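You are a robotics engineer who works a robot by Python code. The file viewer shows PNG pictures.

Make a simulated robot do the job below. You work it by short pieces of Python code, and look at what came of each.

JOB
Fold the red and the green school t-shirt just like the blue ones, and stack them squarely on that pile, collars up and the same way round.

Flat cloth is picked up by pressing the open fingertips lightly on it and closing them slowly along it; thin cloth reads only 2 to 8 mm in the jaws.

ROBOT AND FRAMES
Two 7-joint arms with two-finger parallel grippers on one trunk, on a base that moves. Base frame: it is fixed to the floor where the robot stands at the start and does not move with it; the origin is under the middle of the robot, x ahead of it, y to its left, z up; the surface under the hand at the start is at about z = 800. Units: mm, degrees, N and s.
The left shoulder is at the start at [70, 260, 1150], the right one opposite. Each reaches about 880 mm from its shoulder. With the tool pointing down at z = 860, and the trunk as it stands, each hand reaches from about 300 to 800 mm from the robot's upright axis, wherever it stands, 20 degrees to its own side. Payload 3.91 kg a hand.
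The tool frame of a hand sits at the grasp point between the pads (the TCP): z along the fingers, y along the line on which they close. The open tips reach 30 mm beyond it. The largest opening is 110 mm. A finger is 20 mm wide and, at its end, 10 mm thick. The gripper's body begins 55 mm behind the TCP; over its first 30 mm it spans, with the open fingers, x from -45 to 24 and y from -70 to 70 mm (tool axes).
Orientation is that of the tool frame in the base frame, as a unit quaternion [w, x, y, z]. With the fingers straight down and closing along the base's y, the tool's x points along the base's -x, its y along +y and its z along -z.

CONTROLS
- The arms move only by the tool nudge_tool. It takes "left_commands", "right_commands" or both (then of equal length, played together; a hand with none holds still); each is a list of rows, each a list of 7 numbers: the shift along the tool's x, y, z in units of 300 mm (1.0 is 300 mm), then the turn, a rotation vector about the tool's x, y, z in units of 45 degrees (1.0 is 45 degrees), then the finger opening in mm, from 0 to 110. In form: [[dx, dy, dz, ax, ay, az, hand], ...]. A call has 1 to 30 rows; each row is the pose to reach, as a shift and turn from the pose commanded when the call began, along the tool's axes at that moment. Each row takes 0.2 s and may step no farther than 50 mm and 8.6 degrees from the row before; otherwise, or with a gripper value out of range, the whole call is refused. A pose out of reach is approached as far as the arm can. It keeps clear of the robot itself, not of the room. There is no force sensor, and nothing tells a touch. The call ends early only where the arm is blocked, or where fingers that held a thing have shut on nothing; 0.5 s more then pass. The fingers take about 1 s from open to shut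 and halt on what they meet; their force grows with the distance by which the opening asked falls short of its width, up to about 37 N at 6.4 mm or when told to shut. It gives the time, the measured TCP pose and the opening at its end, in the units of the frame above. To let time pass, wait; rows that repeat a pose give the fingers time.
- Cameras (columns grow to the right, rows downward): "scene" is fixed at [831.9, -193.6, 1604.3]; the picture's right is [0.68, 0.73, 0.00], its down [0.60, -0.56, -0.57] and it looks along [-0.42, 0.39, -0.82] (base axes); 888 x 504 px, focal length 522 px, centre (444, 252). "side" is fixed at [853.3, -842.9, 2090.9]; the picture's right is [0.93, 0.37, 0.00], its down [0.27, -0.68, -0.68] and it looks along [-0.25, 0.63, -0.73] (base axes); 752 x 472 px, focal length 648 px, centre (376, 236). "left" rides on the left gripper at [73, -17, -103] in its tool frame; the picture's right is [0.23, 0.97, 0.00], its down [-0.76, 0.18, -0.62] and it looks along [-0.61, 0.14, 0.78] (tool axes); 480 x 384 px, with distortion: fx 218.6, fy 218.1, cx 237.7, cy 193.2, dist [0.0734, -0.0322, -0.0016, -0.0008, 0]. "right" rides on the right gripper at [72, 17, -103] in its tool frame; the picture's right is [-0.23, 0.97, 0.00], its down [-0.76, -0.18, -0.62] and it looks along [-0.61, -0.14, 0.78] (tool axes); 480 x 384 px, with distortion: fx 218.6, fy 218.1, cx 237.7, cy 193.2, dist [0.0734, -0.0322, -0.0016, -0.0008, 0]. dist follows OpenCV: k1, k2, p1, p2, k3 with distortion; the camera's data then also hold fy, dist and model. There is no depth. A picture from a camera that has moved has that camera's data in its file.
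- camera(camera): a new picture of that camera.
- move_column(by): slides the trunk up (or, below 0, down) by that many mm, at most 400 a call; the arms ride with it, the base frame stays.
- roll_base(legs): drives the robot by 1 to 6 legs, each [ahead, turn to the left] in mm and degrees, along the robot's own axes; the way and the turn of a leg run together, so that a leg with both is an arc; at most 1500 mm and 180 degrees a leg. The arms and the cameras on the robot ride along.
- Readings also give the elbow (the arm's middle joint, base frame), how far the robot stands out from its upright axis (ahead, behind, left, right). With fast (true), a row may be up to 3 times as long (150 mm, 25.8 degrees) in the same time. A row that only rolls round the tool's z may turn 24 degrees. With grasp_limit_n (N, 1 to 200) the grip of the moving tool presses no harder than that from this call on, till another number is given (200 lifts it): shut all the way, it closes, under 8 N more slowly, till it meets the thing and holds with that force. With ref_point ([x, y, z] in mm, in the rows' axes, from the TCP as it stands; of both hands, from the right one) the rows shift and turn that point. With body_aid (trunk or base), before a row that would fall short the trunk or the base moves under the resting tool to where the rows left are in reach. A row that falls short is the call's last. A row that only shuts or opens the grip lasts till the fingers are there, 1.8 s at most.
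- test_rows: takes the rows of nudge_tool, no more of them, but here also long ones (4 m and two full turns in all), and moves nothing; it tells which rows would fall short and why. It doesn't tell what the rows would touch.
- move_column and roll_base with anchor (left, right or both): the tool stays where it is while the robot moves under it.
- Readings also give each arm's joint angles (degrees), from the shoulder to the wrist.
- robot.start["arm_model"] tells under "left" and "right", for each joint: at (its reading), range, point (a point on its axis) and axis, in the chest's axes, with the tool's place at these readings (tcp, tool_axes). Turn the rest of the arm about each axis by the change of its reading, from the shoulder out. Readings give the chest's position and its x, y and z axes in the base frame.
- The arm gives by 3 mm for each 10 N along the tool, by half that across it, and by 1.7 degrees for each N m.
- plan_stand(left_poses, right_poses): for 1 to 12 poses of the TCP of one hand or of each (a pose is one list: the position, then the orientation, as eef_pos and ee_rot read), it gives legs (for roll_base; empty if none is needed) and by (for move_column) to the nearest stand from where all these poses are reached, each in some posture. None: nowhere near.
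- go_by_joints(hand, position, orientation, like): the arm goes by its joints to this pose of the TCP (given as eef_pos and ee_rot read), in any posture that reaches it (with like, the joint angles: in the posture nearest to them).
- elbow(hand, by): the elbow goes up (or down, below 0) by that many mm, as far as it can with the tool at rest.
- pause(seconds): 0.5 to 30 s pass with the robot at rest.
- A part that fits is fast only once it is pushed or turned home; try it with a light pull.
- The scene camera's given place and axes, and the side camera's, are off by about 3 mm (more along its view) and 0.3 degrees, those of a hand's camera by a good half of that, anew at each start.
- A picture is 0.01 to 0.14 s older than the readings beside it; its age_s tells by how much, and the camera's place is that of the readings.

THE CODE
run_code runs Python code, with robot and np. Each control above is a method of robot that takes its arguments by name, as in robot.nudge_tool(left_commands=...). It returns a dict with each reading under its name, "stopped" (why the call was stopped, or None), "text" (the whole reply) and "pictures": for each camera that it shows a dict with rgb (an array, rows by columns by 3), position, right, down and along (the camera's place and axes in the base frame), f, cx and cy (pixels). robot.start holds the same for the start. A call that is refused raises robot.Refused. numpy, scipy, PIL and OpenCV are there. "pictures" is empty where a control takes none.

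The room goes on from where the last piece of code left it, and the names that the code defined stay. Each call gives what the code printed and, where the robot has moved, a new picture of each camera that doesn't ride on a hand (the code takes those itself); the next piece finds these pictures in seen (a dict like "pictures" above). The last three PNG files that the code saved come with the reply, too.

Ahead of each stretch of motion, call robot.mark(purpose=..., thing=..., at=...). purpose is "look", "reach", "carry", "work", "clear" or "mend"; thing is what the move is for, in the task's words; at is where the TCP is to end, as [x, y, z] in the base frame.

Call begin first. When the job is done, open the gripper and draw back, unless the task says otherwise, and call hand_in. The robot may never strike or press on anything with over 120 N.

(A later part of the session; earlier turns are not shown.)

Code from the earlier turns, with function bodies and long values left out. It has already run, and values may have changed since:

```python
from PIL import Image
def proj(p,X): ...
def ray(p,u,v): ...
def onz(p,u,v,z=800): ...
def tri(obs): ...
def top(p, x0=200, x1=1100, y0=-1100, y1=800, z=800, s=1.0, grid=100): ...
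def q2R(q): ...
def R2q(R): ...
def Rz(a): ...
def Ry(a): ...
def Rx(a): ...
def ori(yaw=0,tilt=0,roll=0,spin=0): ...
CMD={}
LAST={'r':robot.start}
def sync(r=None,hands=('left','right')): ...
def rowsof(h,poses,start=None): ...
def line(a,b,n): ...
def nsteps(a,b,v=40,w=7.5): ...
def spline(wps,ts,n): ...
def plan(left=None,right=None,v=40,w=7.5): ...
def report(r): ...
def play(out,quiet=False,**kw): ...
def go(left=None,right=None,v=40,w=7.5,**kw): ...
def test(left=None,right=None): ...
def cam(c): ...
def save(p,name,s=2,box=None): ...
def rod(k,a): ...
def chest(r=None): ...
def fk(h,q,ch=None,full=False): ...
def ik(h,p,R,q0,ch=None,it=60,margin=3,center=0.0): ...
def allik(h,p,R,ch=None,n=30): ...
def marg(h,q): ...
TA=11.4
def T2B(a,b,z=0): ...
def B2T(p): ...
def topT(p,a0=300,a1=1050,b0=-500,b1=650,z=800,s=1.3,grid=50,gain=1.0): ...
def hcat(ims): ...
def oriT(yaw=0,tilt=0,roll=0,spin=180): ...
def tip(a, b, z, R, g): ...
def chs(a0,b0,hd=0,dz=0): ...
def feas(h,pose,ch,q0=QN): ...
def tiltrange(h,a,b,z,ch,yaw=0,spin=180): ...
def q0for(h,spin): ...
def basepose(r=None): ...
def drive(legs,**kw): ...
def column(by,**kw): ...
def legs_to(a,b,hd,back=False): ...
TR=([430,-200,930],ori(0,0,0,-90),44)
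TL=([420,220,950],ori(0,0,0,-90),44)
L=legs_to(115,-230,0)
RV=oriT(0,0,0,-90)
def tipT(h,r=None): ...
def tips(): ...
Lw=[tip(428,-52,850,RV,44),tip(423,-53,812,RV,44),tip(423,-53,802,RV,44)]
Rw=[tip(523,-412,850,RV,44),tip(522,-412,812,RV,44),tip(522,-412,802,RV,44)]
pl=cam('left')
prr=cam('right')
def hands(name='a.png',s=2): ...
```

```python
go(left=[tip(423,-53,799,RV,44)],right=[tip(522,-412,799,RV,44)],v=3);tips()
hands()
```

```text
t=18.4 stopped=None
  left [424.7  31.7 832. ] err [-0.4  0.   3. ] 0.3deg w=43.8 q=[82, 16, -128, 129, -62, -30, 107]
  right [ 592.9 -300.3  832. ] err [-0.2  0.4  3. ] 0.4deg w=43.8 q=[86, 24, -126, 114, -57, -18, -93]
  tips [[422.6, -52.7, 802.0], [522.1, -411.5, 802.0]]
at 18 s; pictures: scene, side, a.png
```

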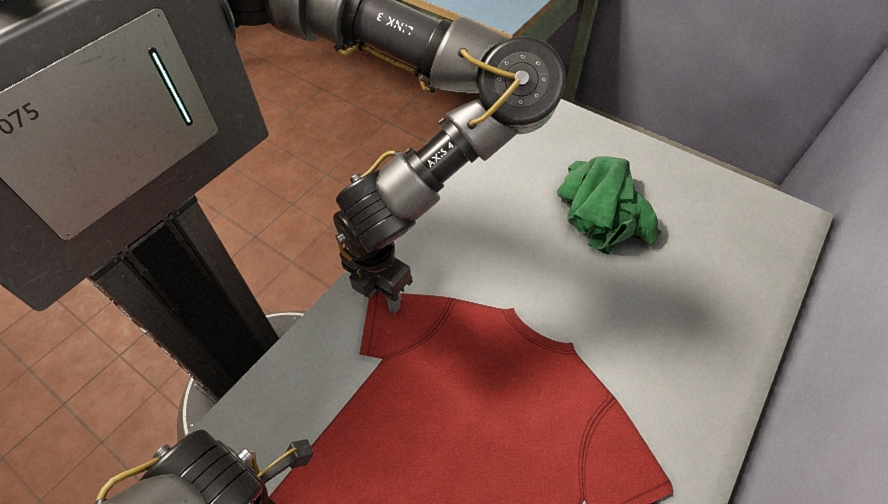

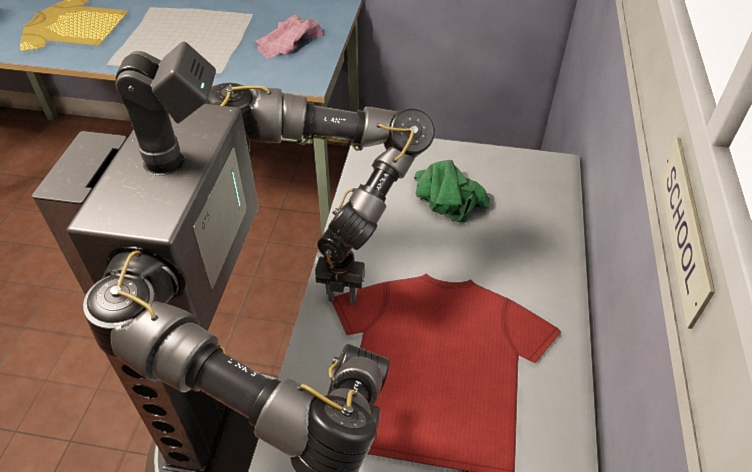

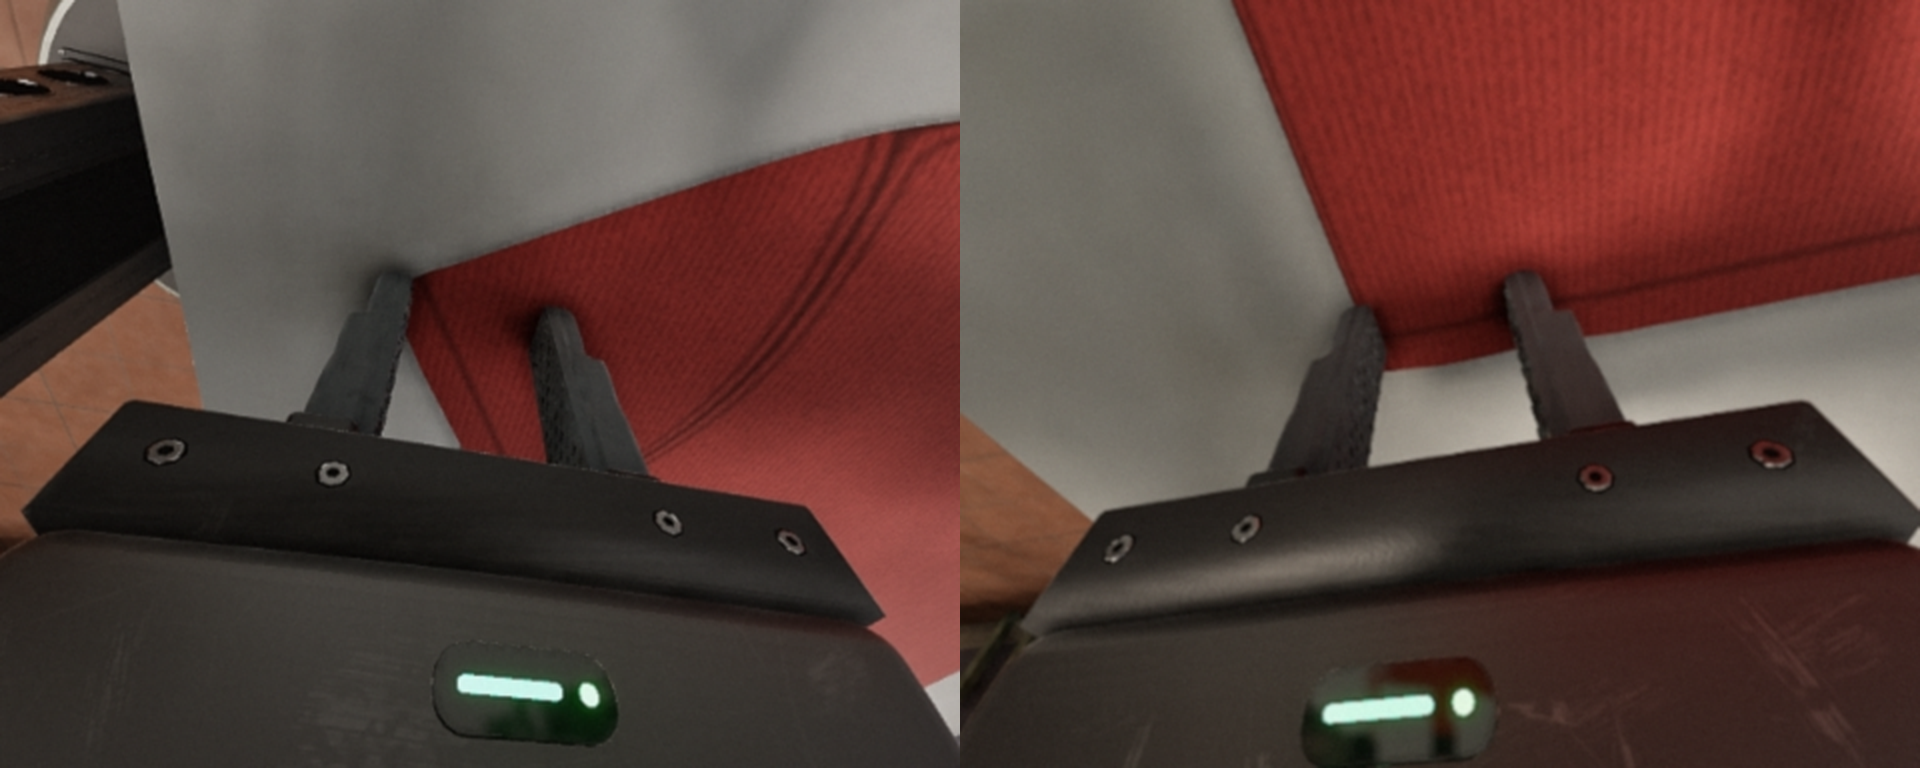

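```python
def lin(n,left=None,right=None,hold=0,**kw):
    out={h:line(CMD[h],x,n)+[x]*hold for h,x in(('left',left),('right',right)) if x}
    return play(out,**kw)
lin(8,left=tip(441,-53,800,RV,0),right=tip(540,-412,800,RV,0),hold=1);tips()
hands()
```

```text
t=20.4 stopped=None
  left [440.8  35.4 832.1] err [-2.   0.2  2.1] 0.1deg w=4.9 q=[83, 18, -127, 126, -61, -28, 103]
  right [ 609.6 -296.5  832.5] err [-1.2  0.6  2.5] 0.2deg w=4.5 q=[86, 23, -125, 111, -57, -16, -96]
  tips [[439.1, -52.4, 802.1], [538.9, -411.2, 802.5]]
at 20 s; pictures: scene, side, a.png
```

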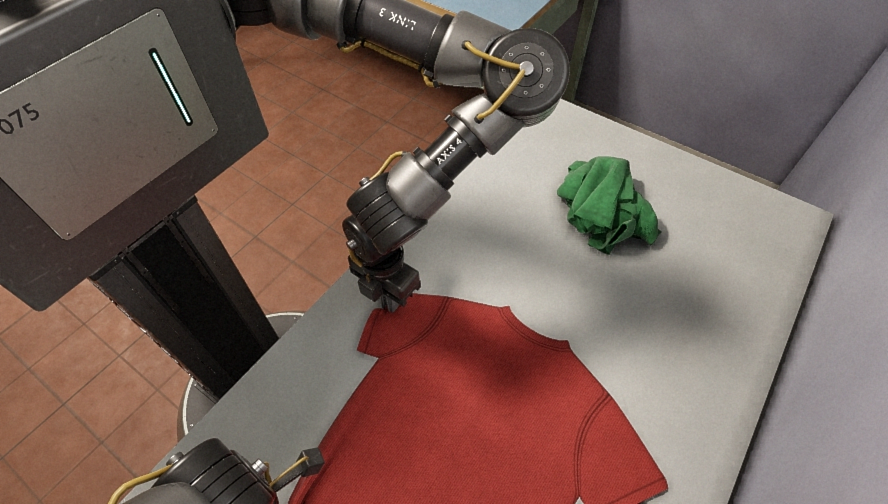

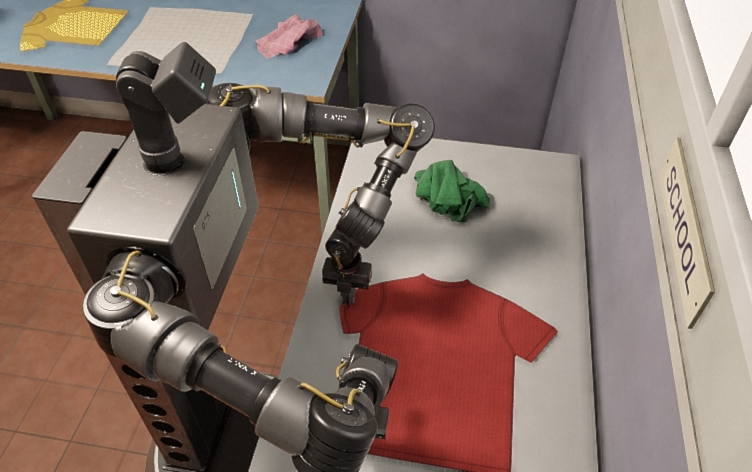

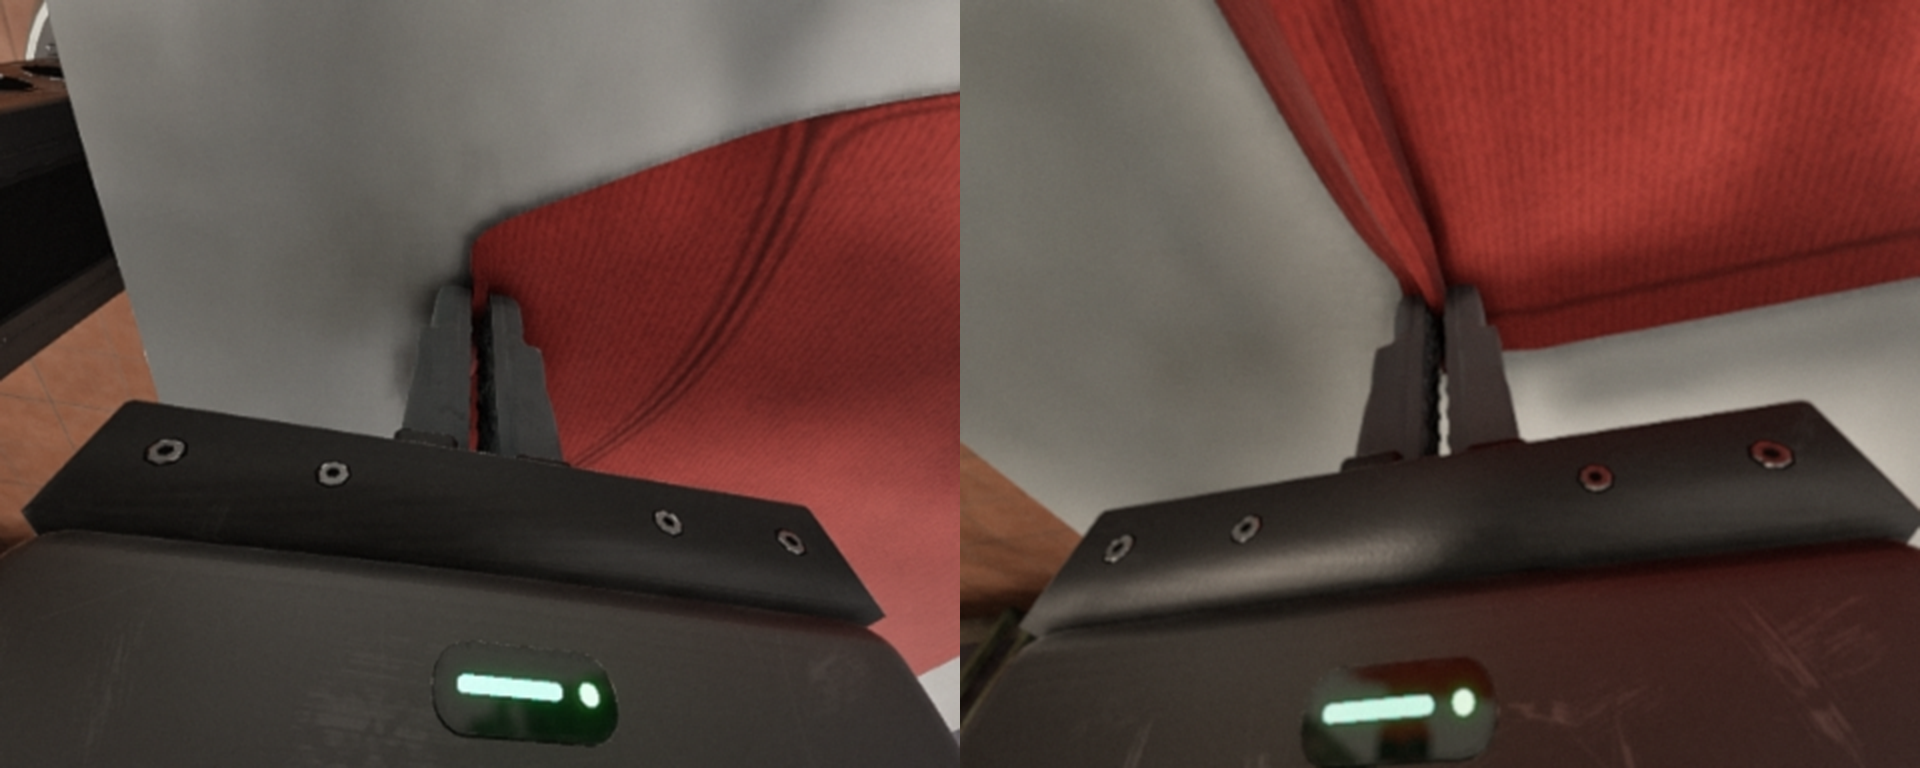

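```python
OFF={'side':T2B(5,-4,0),'scene':T2B(-1,-6,0)}
def fx(p,name):
    q=dict(p);q['position']=p['position']+OFF[name];return q
def fixed():
    return fx(cam('scene'),'scene'),fx(cam('side'),'side')
def tops(name='b.png',z=803,**kw):
    S,D=fixed();k=dict(a0=330,a1=1030,b0=-480,b1=170,s=1.4,z=z);k.update(kw)
    hcat([topT(D,**k),topT(S,**k)]).save(name);return S,D
tops('c.png')
C=669
def arc(af,r,th,b,R,sgn=1,zr=1.0,z0=806):
    t=np.radians(th);return tip(af-sgn*r*np.cos(t),b,z0+zr*r*np.sin(t),R,0)
robot.mark(purpose='work',thing='red t-shirt: fold the near side in',at=T2B(C+35,-53,840).tolist())
ths=[20,45,70,95]
Lw=[arc(C-95,133,t,-53,RV,zr=.9) for t in ths];Rw=[arc(C-95,36,t,-412,RV,zr=1) for t in ths]
print(test(left=Lw,right=Rw))
go(left=Lw,right=Rw,v=25);tips()
hands();S,D=fixed()
hcat([Image.fromarray(S['rgb']).crop((240,150,720,504)).resize((960,708),Image.LANCZOS),Image.fromarray(D['rgb']).crop((280,200,600,472)).resize((833,708),Image.LANCZOS)]).save('b.png')
```

```text
every row is in reach
t=22.7 stopped=None
  left [584.4  64.2 954.7] err [-0.1  0.4 -0.5] 0.2deg w=4.5 q=[102, 21, -120, 112, -62, 1, 88]
  right [ 647.6 -289.3  872.2] err [0.4 0.5 0.3] 0.1deg w=4.5 q=[92, 24, -122, 108, -59, -8, -98]
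  tips [[585.5, -52.6, 924.7], [577.6, -411.6, 842.2]]
at 23 s; pictures: scene, side, c.png, a.png, b.png
```

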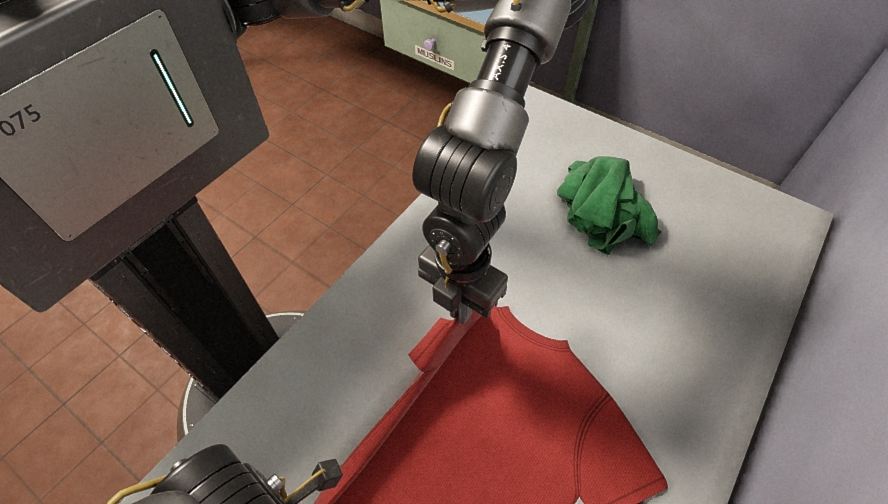

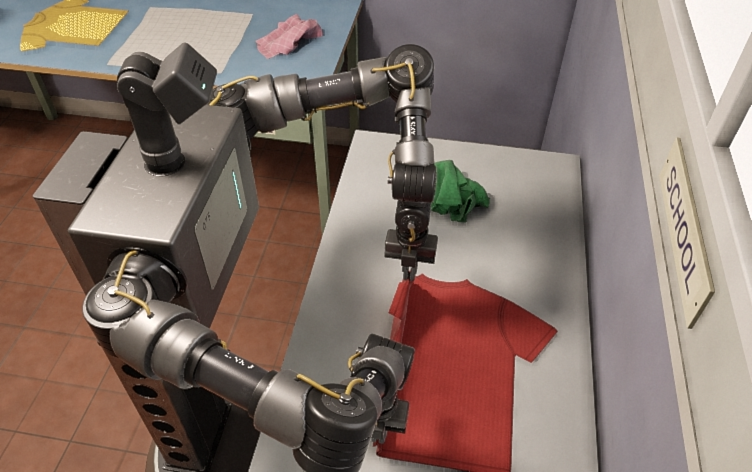

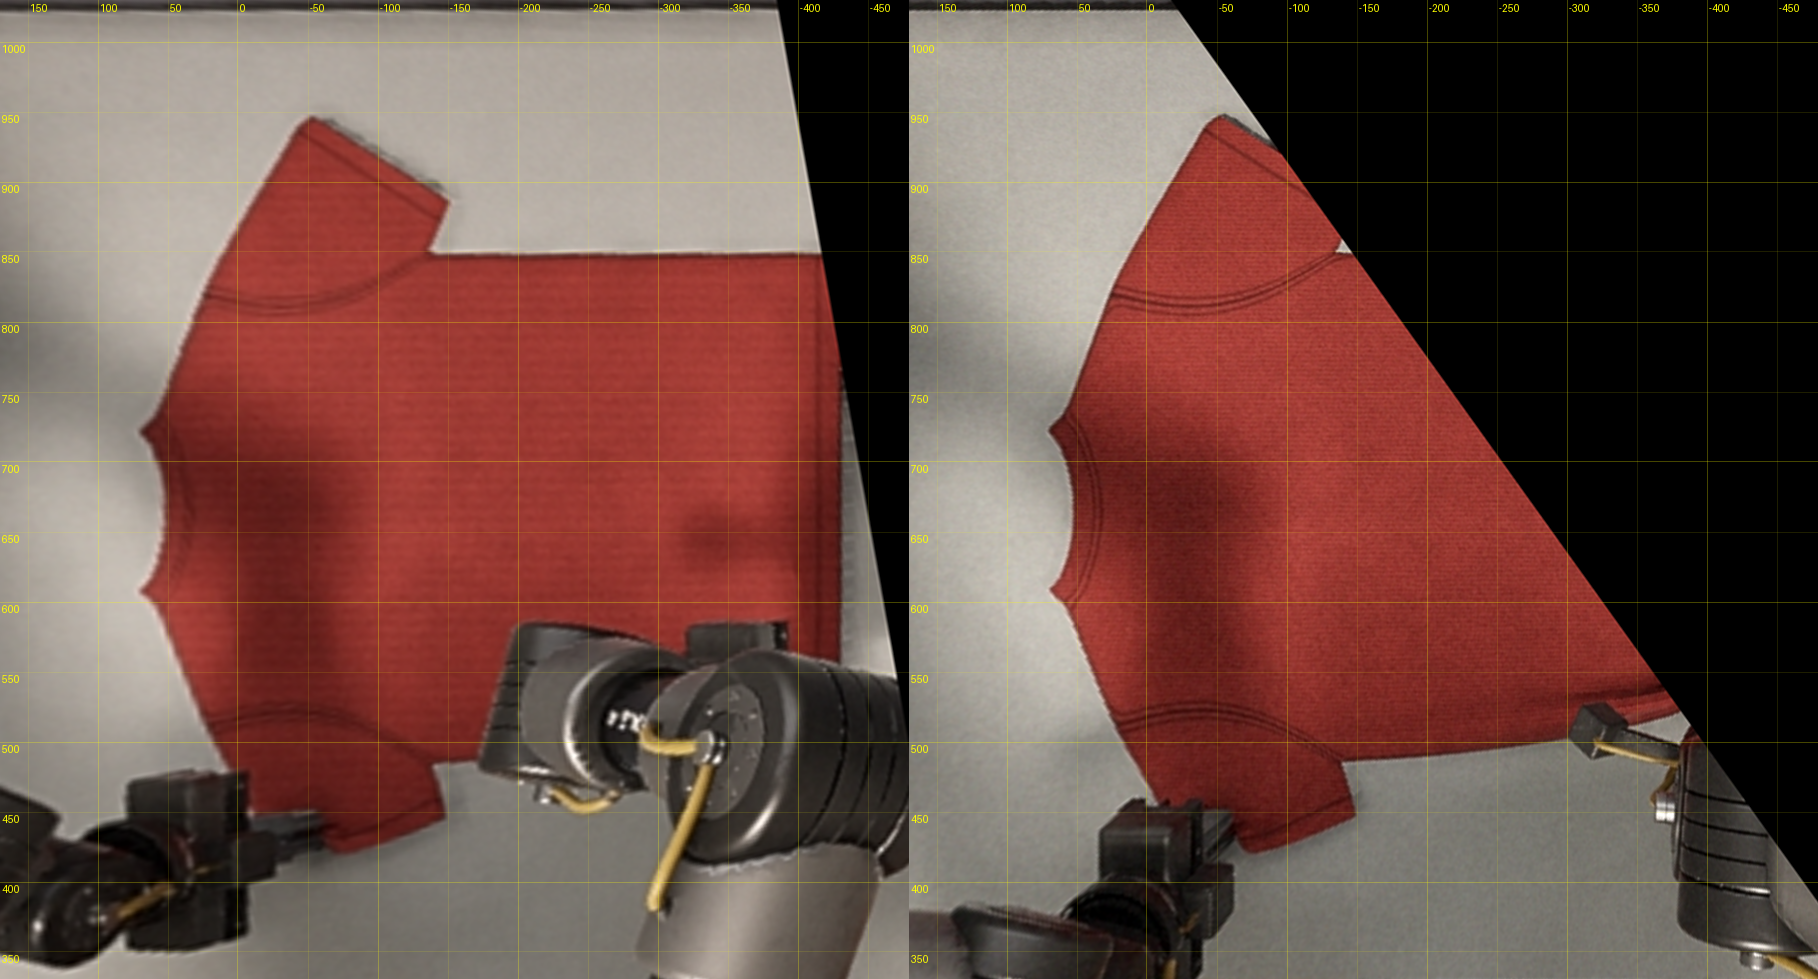

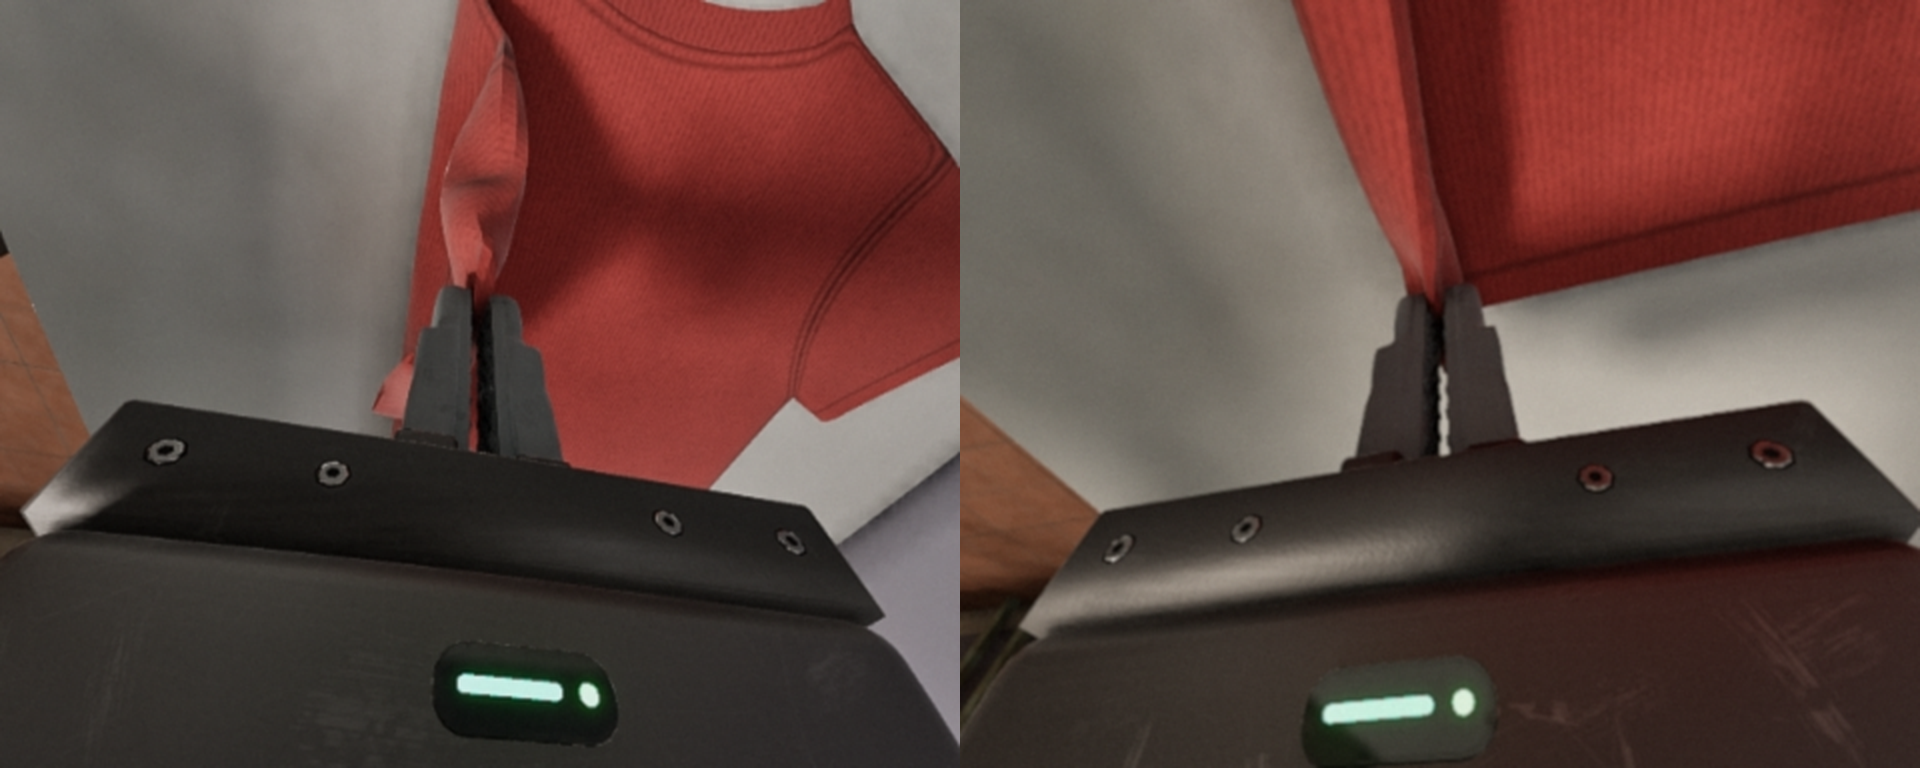

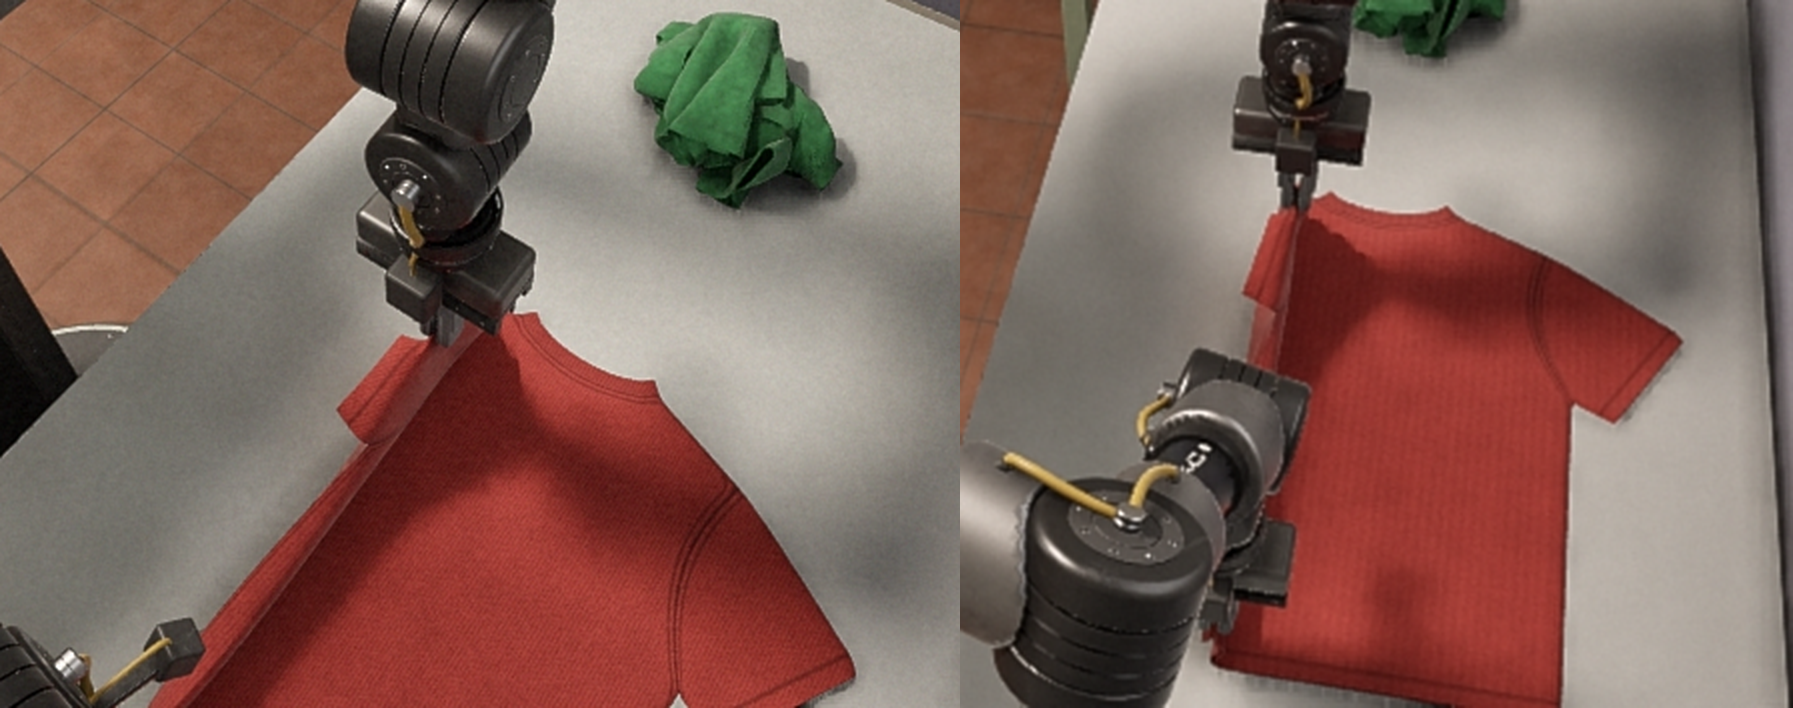

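```python
C=666
Rt=lambda t:oriT(0,t,0,-90)
Lw=[tip(640,-53,905,Rt(-12),0),tip(682,-53,865,Rt(-22),0),tip(701,-53,818,Rt(-30),0)]
Rw=[tip(591,-412,838,Rt(-12),0),tip(601,-412,829,Rt(-24),0),tip(607,-412,816,Rt(-35),0)]
print(test(left=Lw,right=Rw))
go(left=Lw,right=Rw,v=25);tips()
hands();tops()
```

```text
left hand would fall short: row 3 (row 3: joint 3 at its end (1 is at the shoulder); short by 42.0 mm and 6.0 degrees; another posture of the arm reaches the last pose; with body_aid the robot looks for a place from which the rows are in reach)
t=25.3 stopped=None
  left [694.3  86.3 883.4] err [-18.1  -3.3  39.4] 6.3deg w=4.5 q=[85, -8, -146, 32, -72, 59, 39]
  right [ 688.6 -280.4  848.4] err [-4.7  0.1  7.8] 4.5deg w=4.5 q=[86, 7, -132, 61, -68, 41, -128]
!! time_s: 25.3
left_eef_pos: [694.3, 86.3, 883.4]
left_ee_rot: [-0.13, 0.621, 0.757, -0.159]
left_width: 4.5
left_joint angles: [84.6, -7.6, -146.5, 31.8, -71.9, 58.7, 39.0]
left_elbow: [549.0, 84.0, 1210.0]
left hand out of reach, approached as far as the arm can: row 7 (row 7: joint 3 at its end (1 is at the shoulder); short by 20.0 mm and 3.0 degrees)
right_eef_pos: [688.6, -280.4, 848.4]
right_ee_rot: [-0.167, 0.611, 0.747, -0.203]
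right_width: 4.5
right_joint angles: [85.5, 7.2, -131.8, 60.9, -68.2, 40.8, -127.5]
right_elbow: [655.0, -382.0, 1220.0]
left joints allow a turn about the tool's z of: [220.0, -140.0]
right joints allow a turn about the tool's z of: [310.0, -50.0]
trunk travel left (down, up): [-780.0, 160.0]
robot x, y, heading: [159.7, -198.9, 12.2]
stands out: [720.0, 280.0, 320.0, 370.0]
chest position: [159.7, -195.1, 1270.5]
chest axes: [[0.9782, 0.2076, 0.0], [-0.2076, 0.9782, -0.0008], [-0.0002, 0.0008, 1.0]]
Traceback (most recent call last):
  File "code19", line 7, in <module>
    go(left=Lw,right=Rw,v=25);tips()
    ~~^^^^^^^^^^^^^^^^^^^^^^^
  File "code3", line 64, in go
    def go(left=None,right=None,v=40,w=7.5,**kw): return play(plan(left,right,v,w),**kw)
                                                         ~~~~^^^^^^^^^^^^^^^^^^^^^^^^^^^
  File "code3", line 61, in play
    report(r);print('!!',r['text']);sync(r,list(out));raise RuntimeError('stopped')
                                                      ^^^^^^^^^^^^^^^^^^^^^^^^^^^^^
RuntimeError: stopped
at 26 s; pictures: scene, side
```

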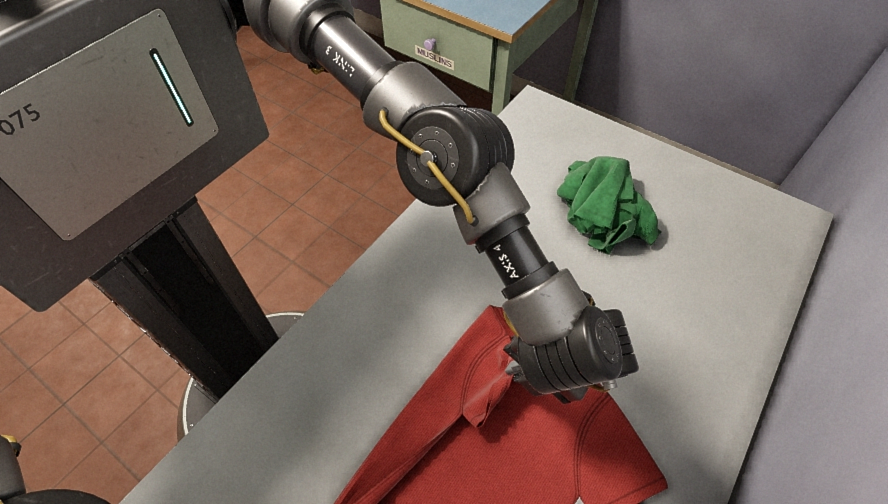

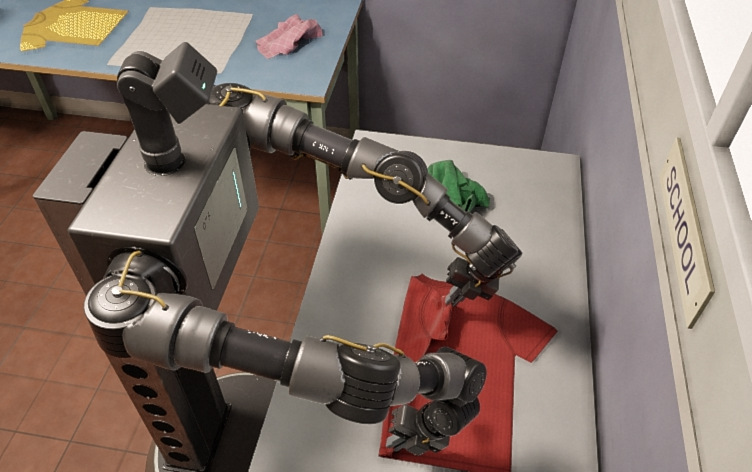

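```python
def go(left=None,right=None,v=40,w=7.5,check=True,**kw):
    out=plan(left,right,v,w)
    if check:
        n=len(next(iter(out.values())));idx=sorted(set(np.linspace(0,n-1,min(n,30)).round().astype(int)))
        t=robot.test_rows(**{h+'_commands':rowsof(h,[out[h][i] for i in idx]) for h in out})['text']
        if 'every row is in reach' not in t: raise RuntimeError('not moved: '+t)
    return play(out,**kw)
tips()
drive([[160,0]],anchor='both');tips()
hands();tops()
```

```text
tips [[685.6, -52.6, 855.9], [604.4, -410.9, 822.5]]
t=29.8 stopped=None
  left [698.3  86.6 882.7] err [0. 0. 0.] 0.0deg w=4.5 q=[82, 20, -107, 94, -78, 14, 72]
  right [ 692.1 -280.2  848.4] err [0. 0. 0.] 0.0deg w=4.5 q=[83, 24, -121, 106, -63, 15, -99]
  base [ 281.9 -223.9    0.7] [320.0, -162.1, 1269.5]
  tips [[689.5, -53.2, 855.3], [607.9, -411.4, 822.5]]
at 30 s; pictures: scene, side, a.png, b.png
```

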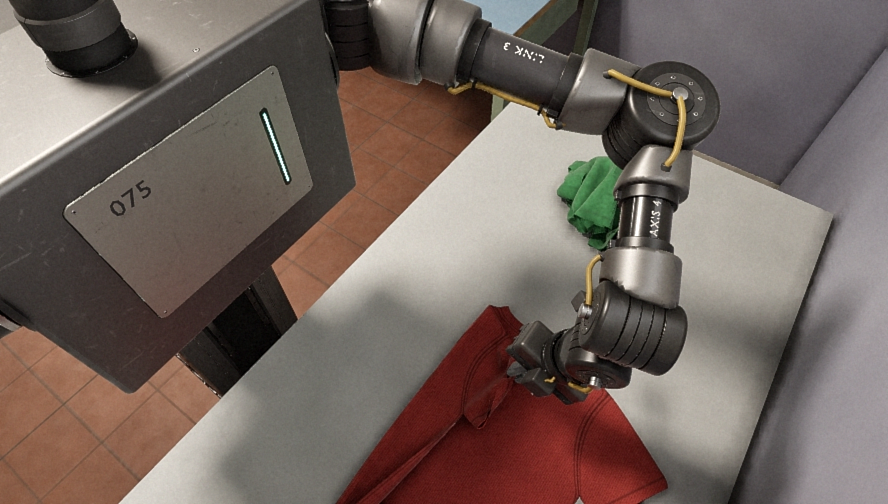

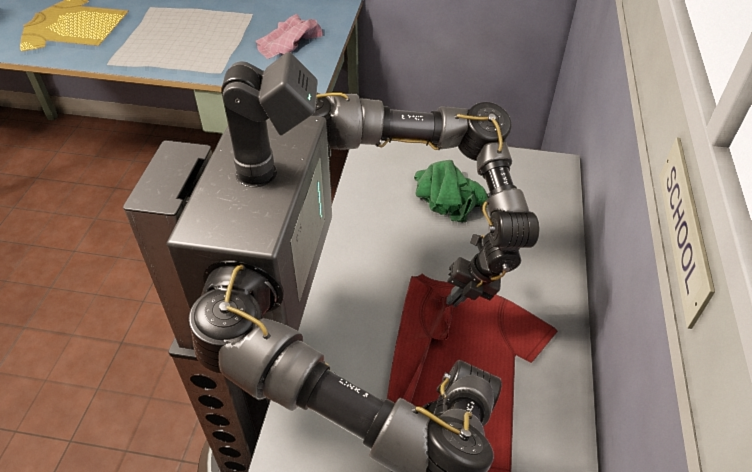

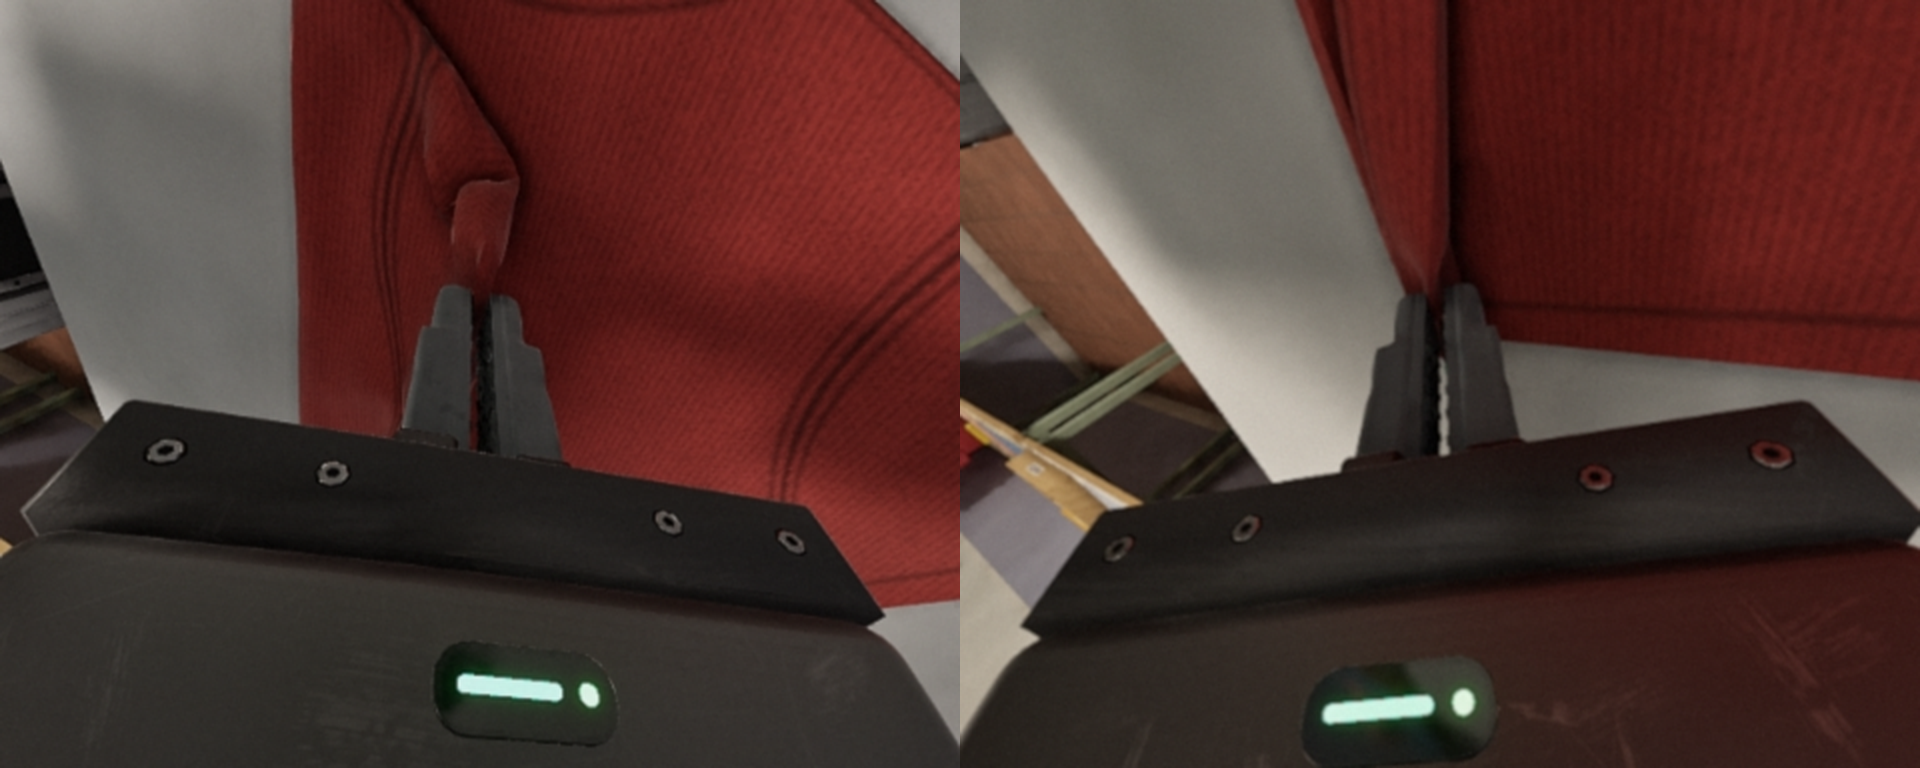

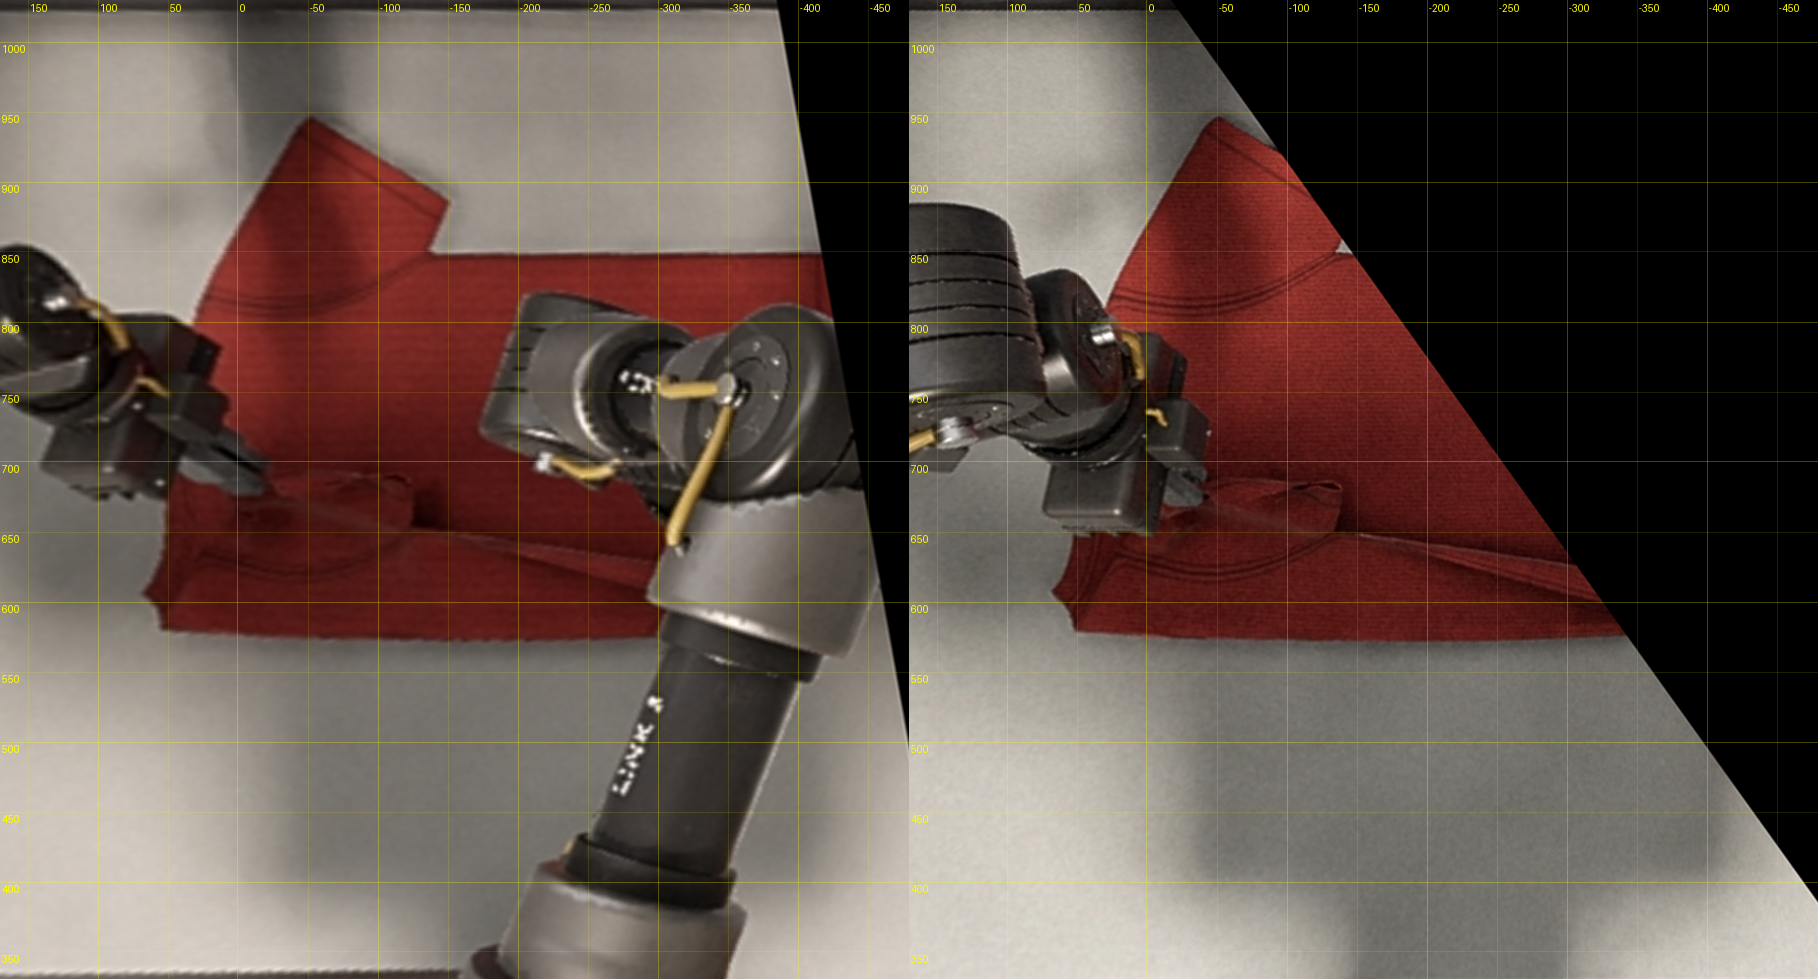

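```python
robot.mark(purpose='work',thing='red t-shirt: fold the near side in',at=T2B(716,-53,842).tolist())
go(left=[tip(698,-53,820,Rt(-38),0)],right=[tip(608,-412,820,Rt(-42),0)],v=15)
robot.mark(purpose='clear',thing='red t-shirt',at=T2B(780,-53,910).tolist())
lin(3,left=tip(700,-53,826,Rt(-38),26),right=tip(610,-412,827,Rt(-42),26),hold=1)
go(left=[tip(730,-53,840,Rt(-30),34),tip(790,-53,890,Rt(-8),36)],right=[tip(640,-412,838,Rt(-34),34),tip(720,-412,890,Rt(-10),36)],v=25);tips()
hands();tops()
```

```text
t=31.1 stopped=None
  left [713.   89.2 844.1] err [ 0.2 -0.5  0.5] 0.2deg w=4.5 q=[83, 8, -126, 70, -72, 39, 58]
  right [ 697.  -279.8  842.8] err [-0.1 -0.1  0.5] 0.2deg w=4.2 q=[82, 19, -124, 93, -67, 30, -108]
t=32.4 stopped=None
  left [714.4  89.8 849.7] err [-0.4 -0.3  0.1] 0.3deg w=26.2 q=[84, 8, -126, 70, -72, 39, 58]
  right [ 698.6 -278.8  849.4] err [-0.5  0.5  0.1] 0.2deg w=26.2 q=[82, 19, -123, 94, -67, 31, -108]
t=33.9 stopped=None
  left [788.4 104.6 920.4] err [-0.6 -0.4  0.7] 0.1deg w=34.3 q=[94, 18, -117, 91, -67, 12, 72]
  right [ 791.3 -260.   920.2] err [-1.   0.5  0.7] 0.3deg w=34.3 q=[95, 25, -118, 109, -66, 6, -98]
  tips [[789.4, -53.4, 890.7], [719.2, -411.3, 890.6]]
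at 34 s; pictures: scene, side, a.png, b.png
```

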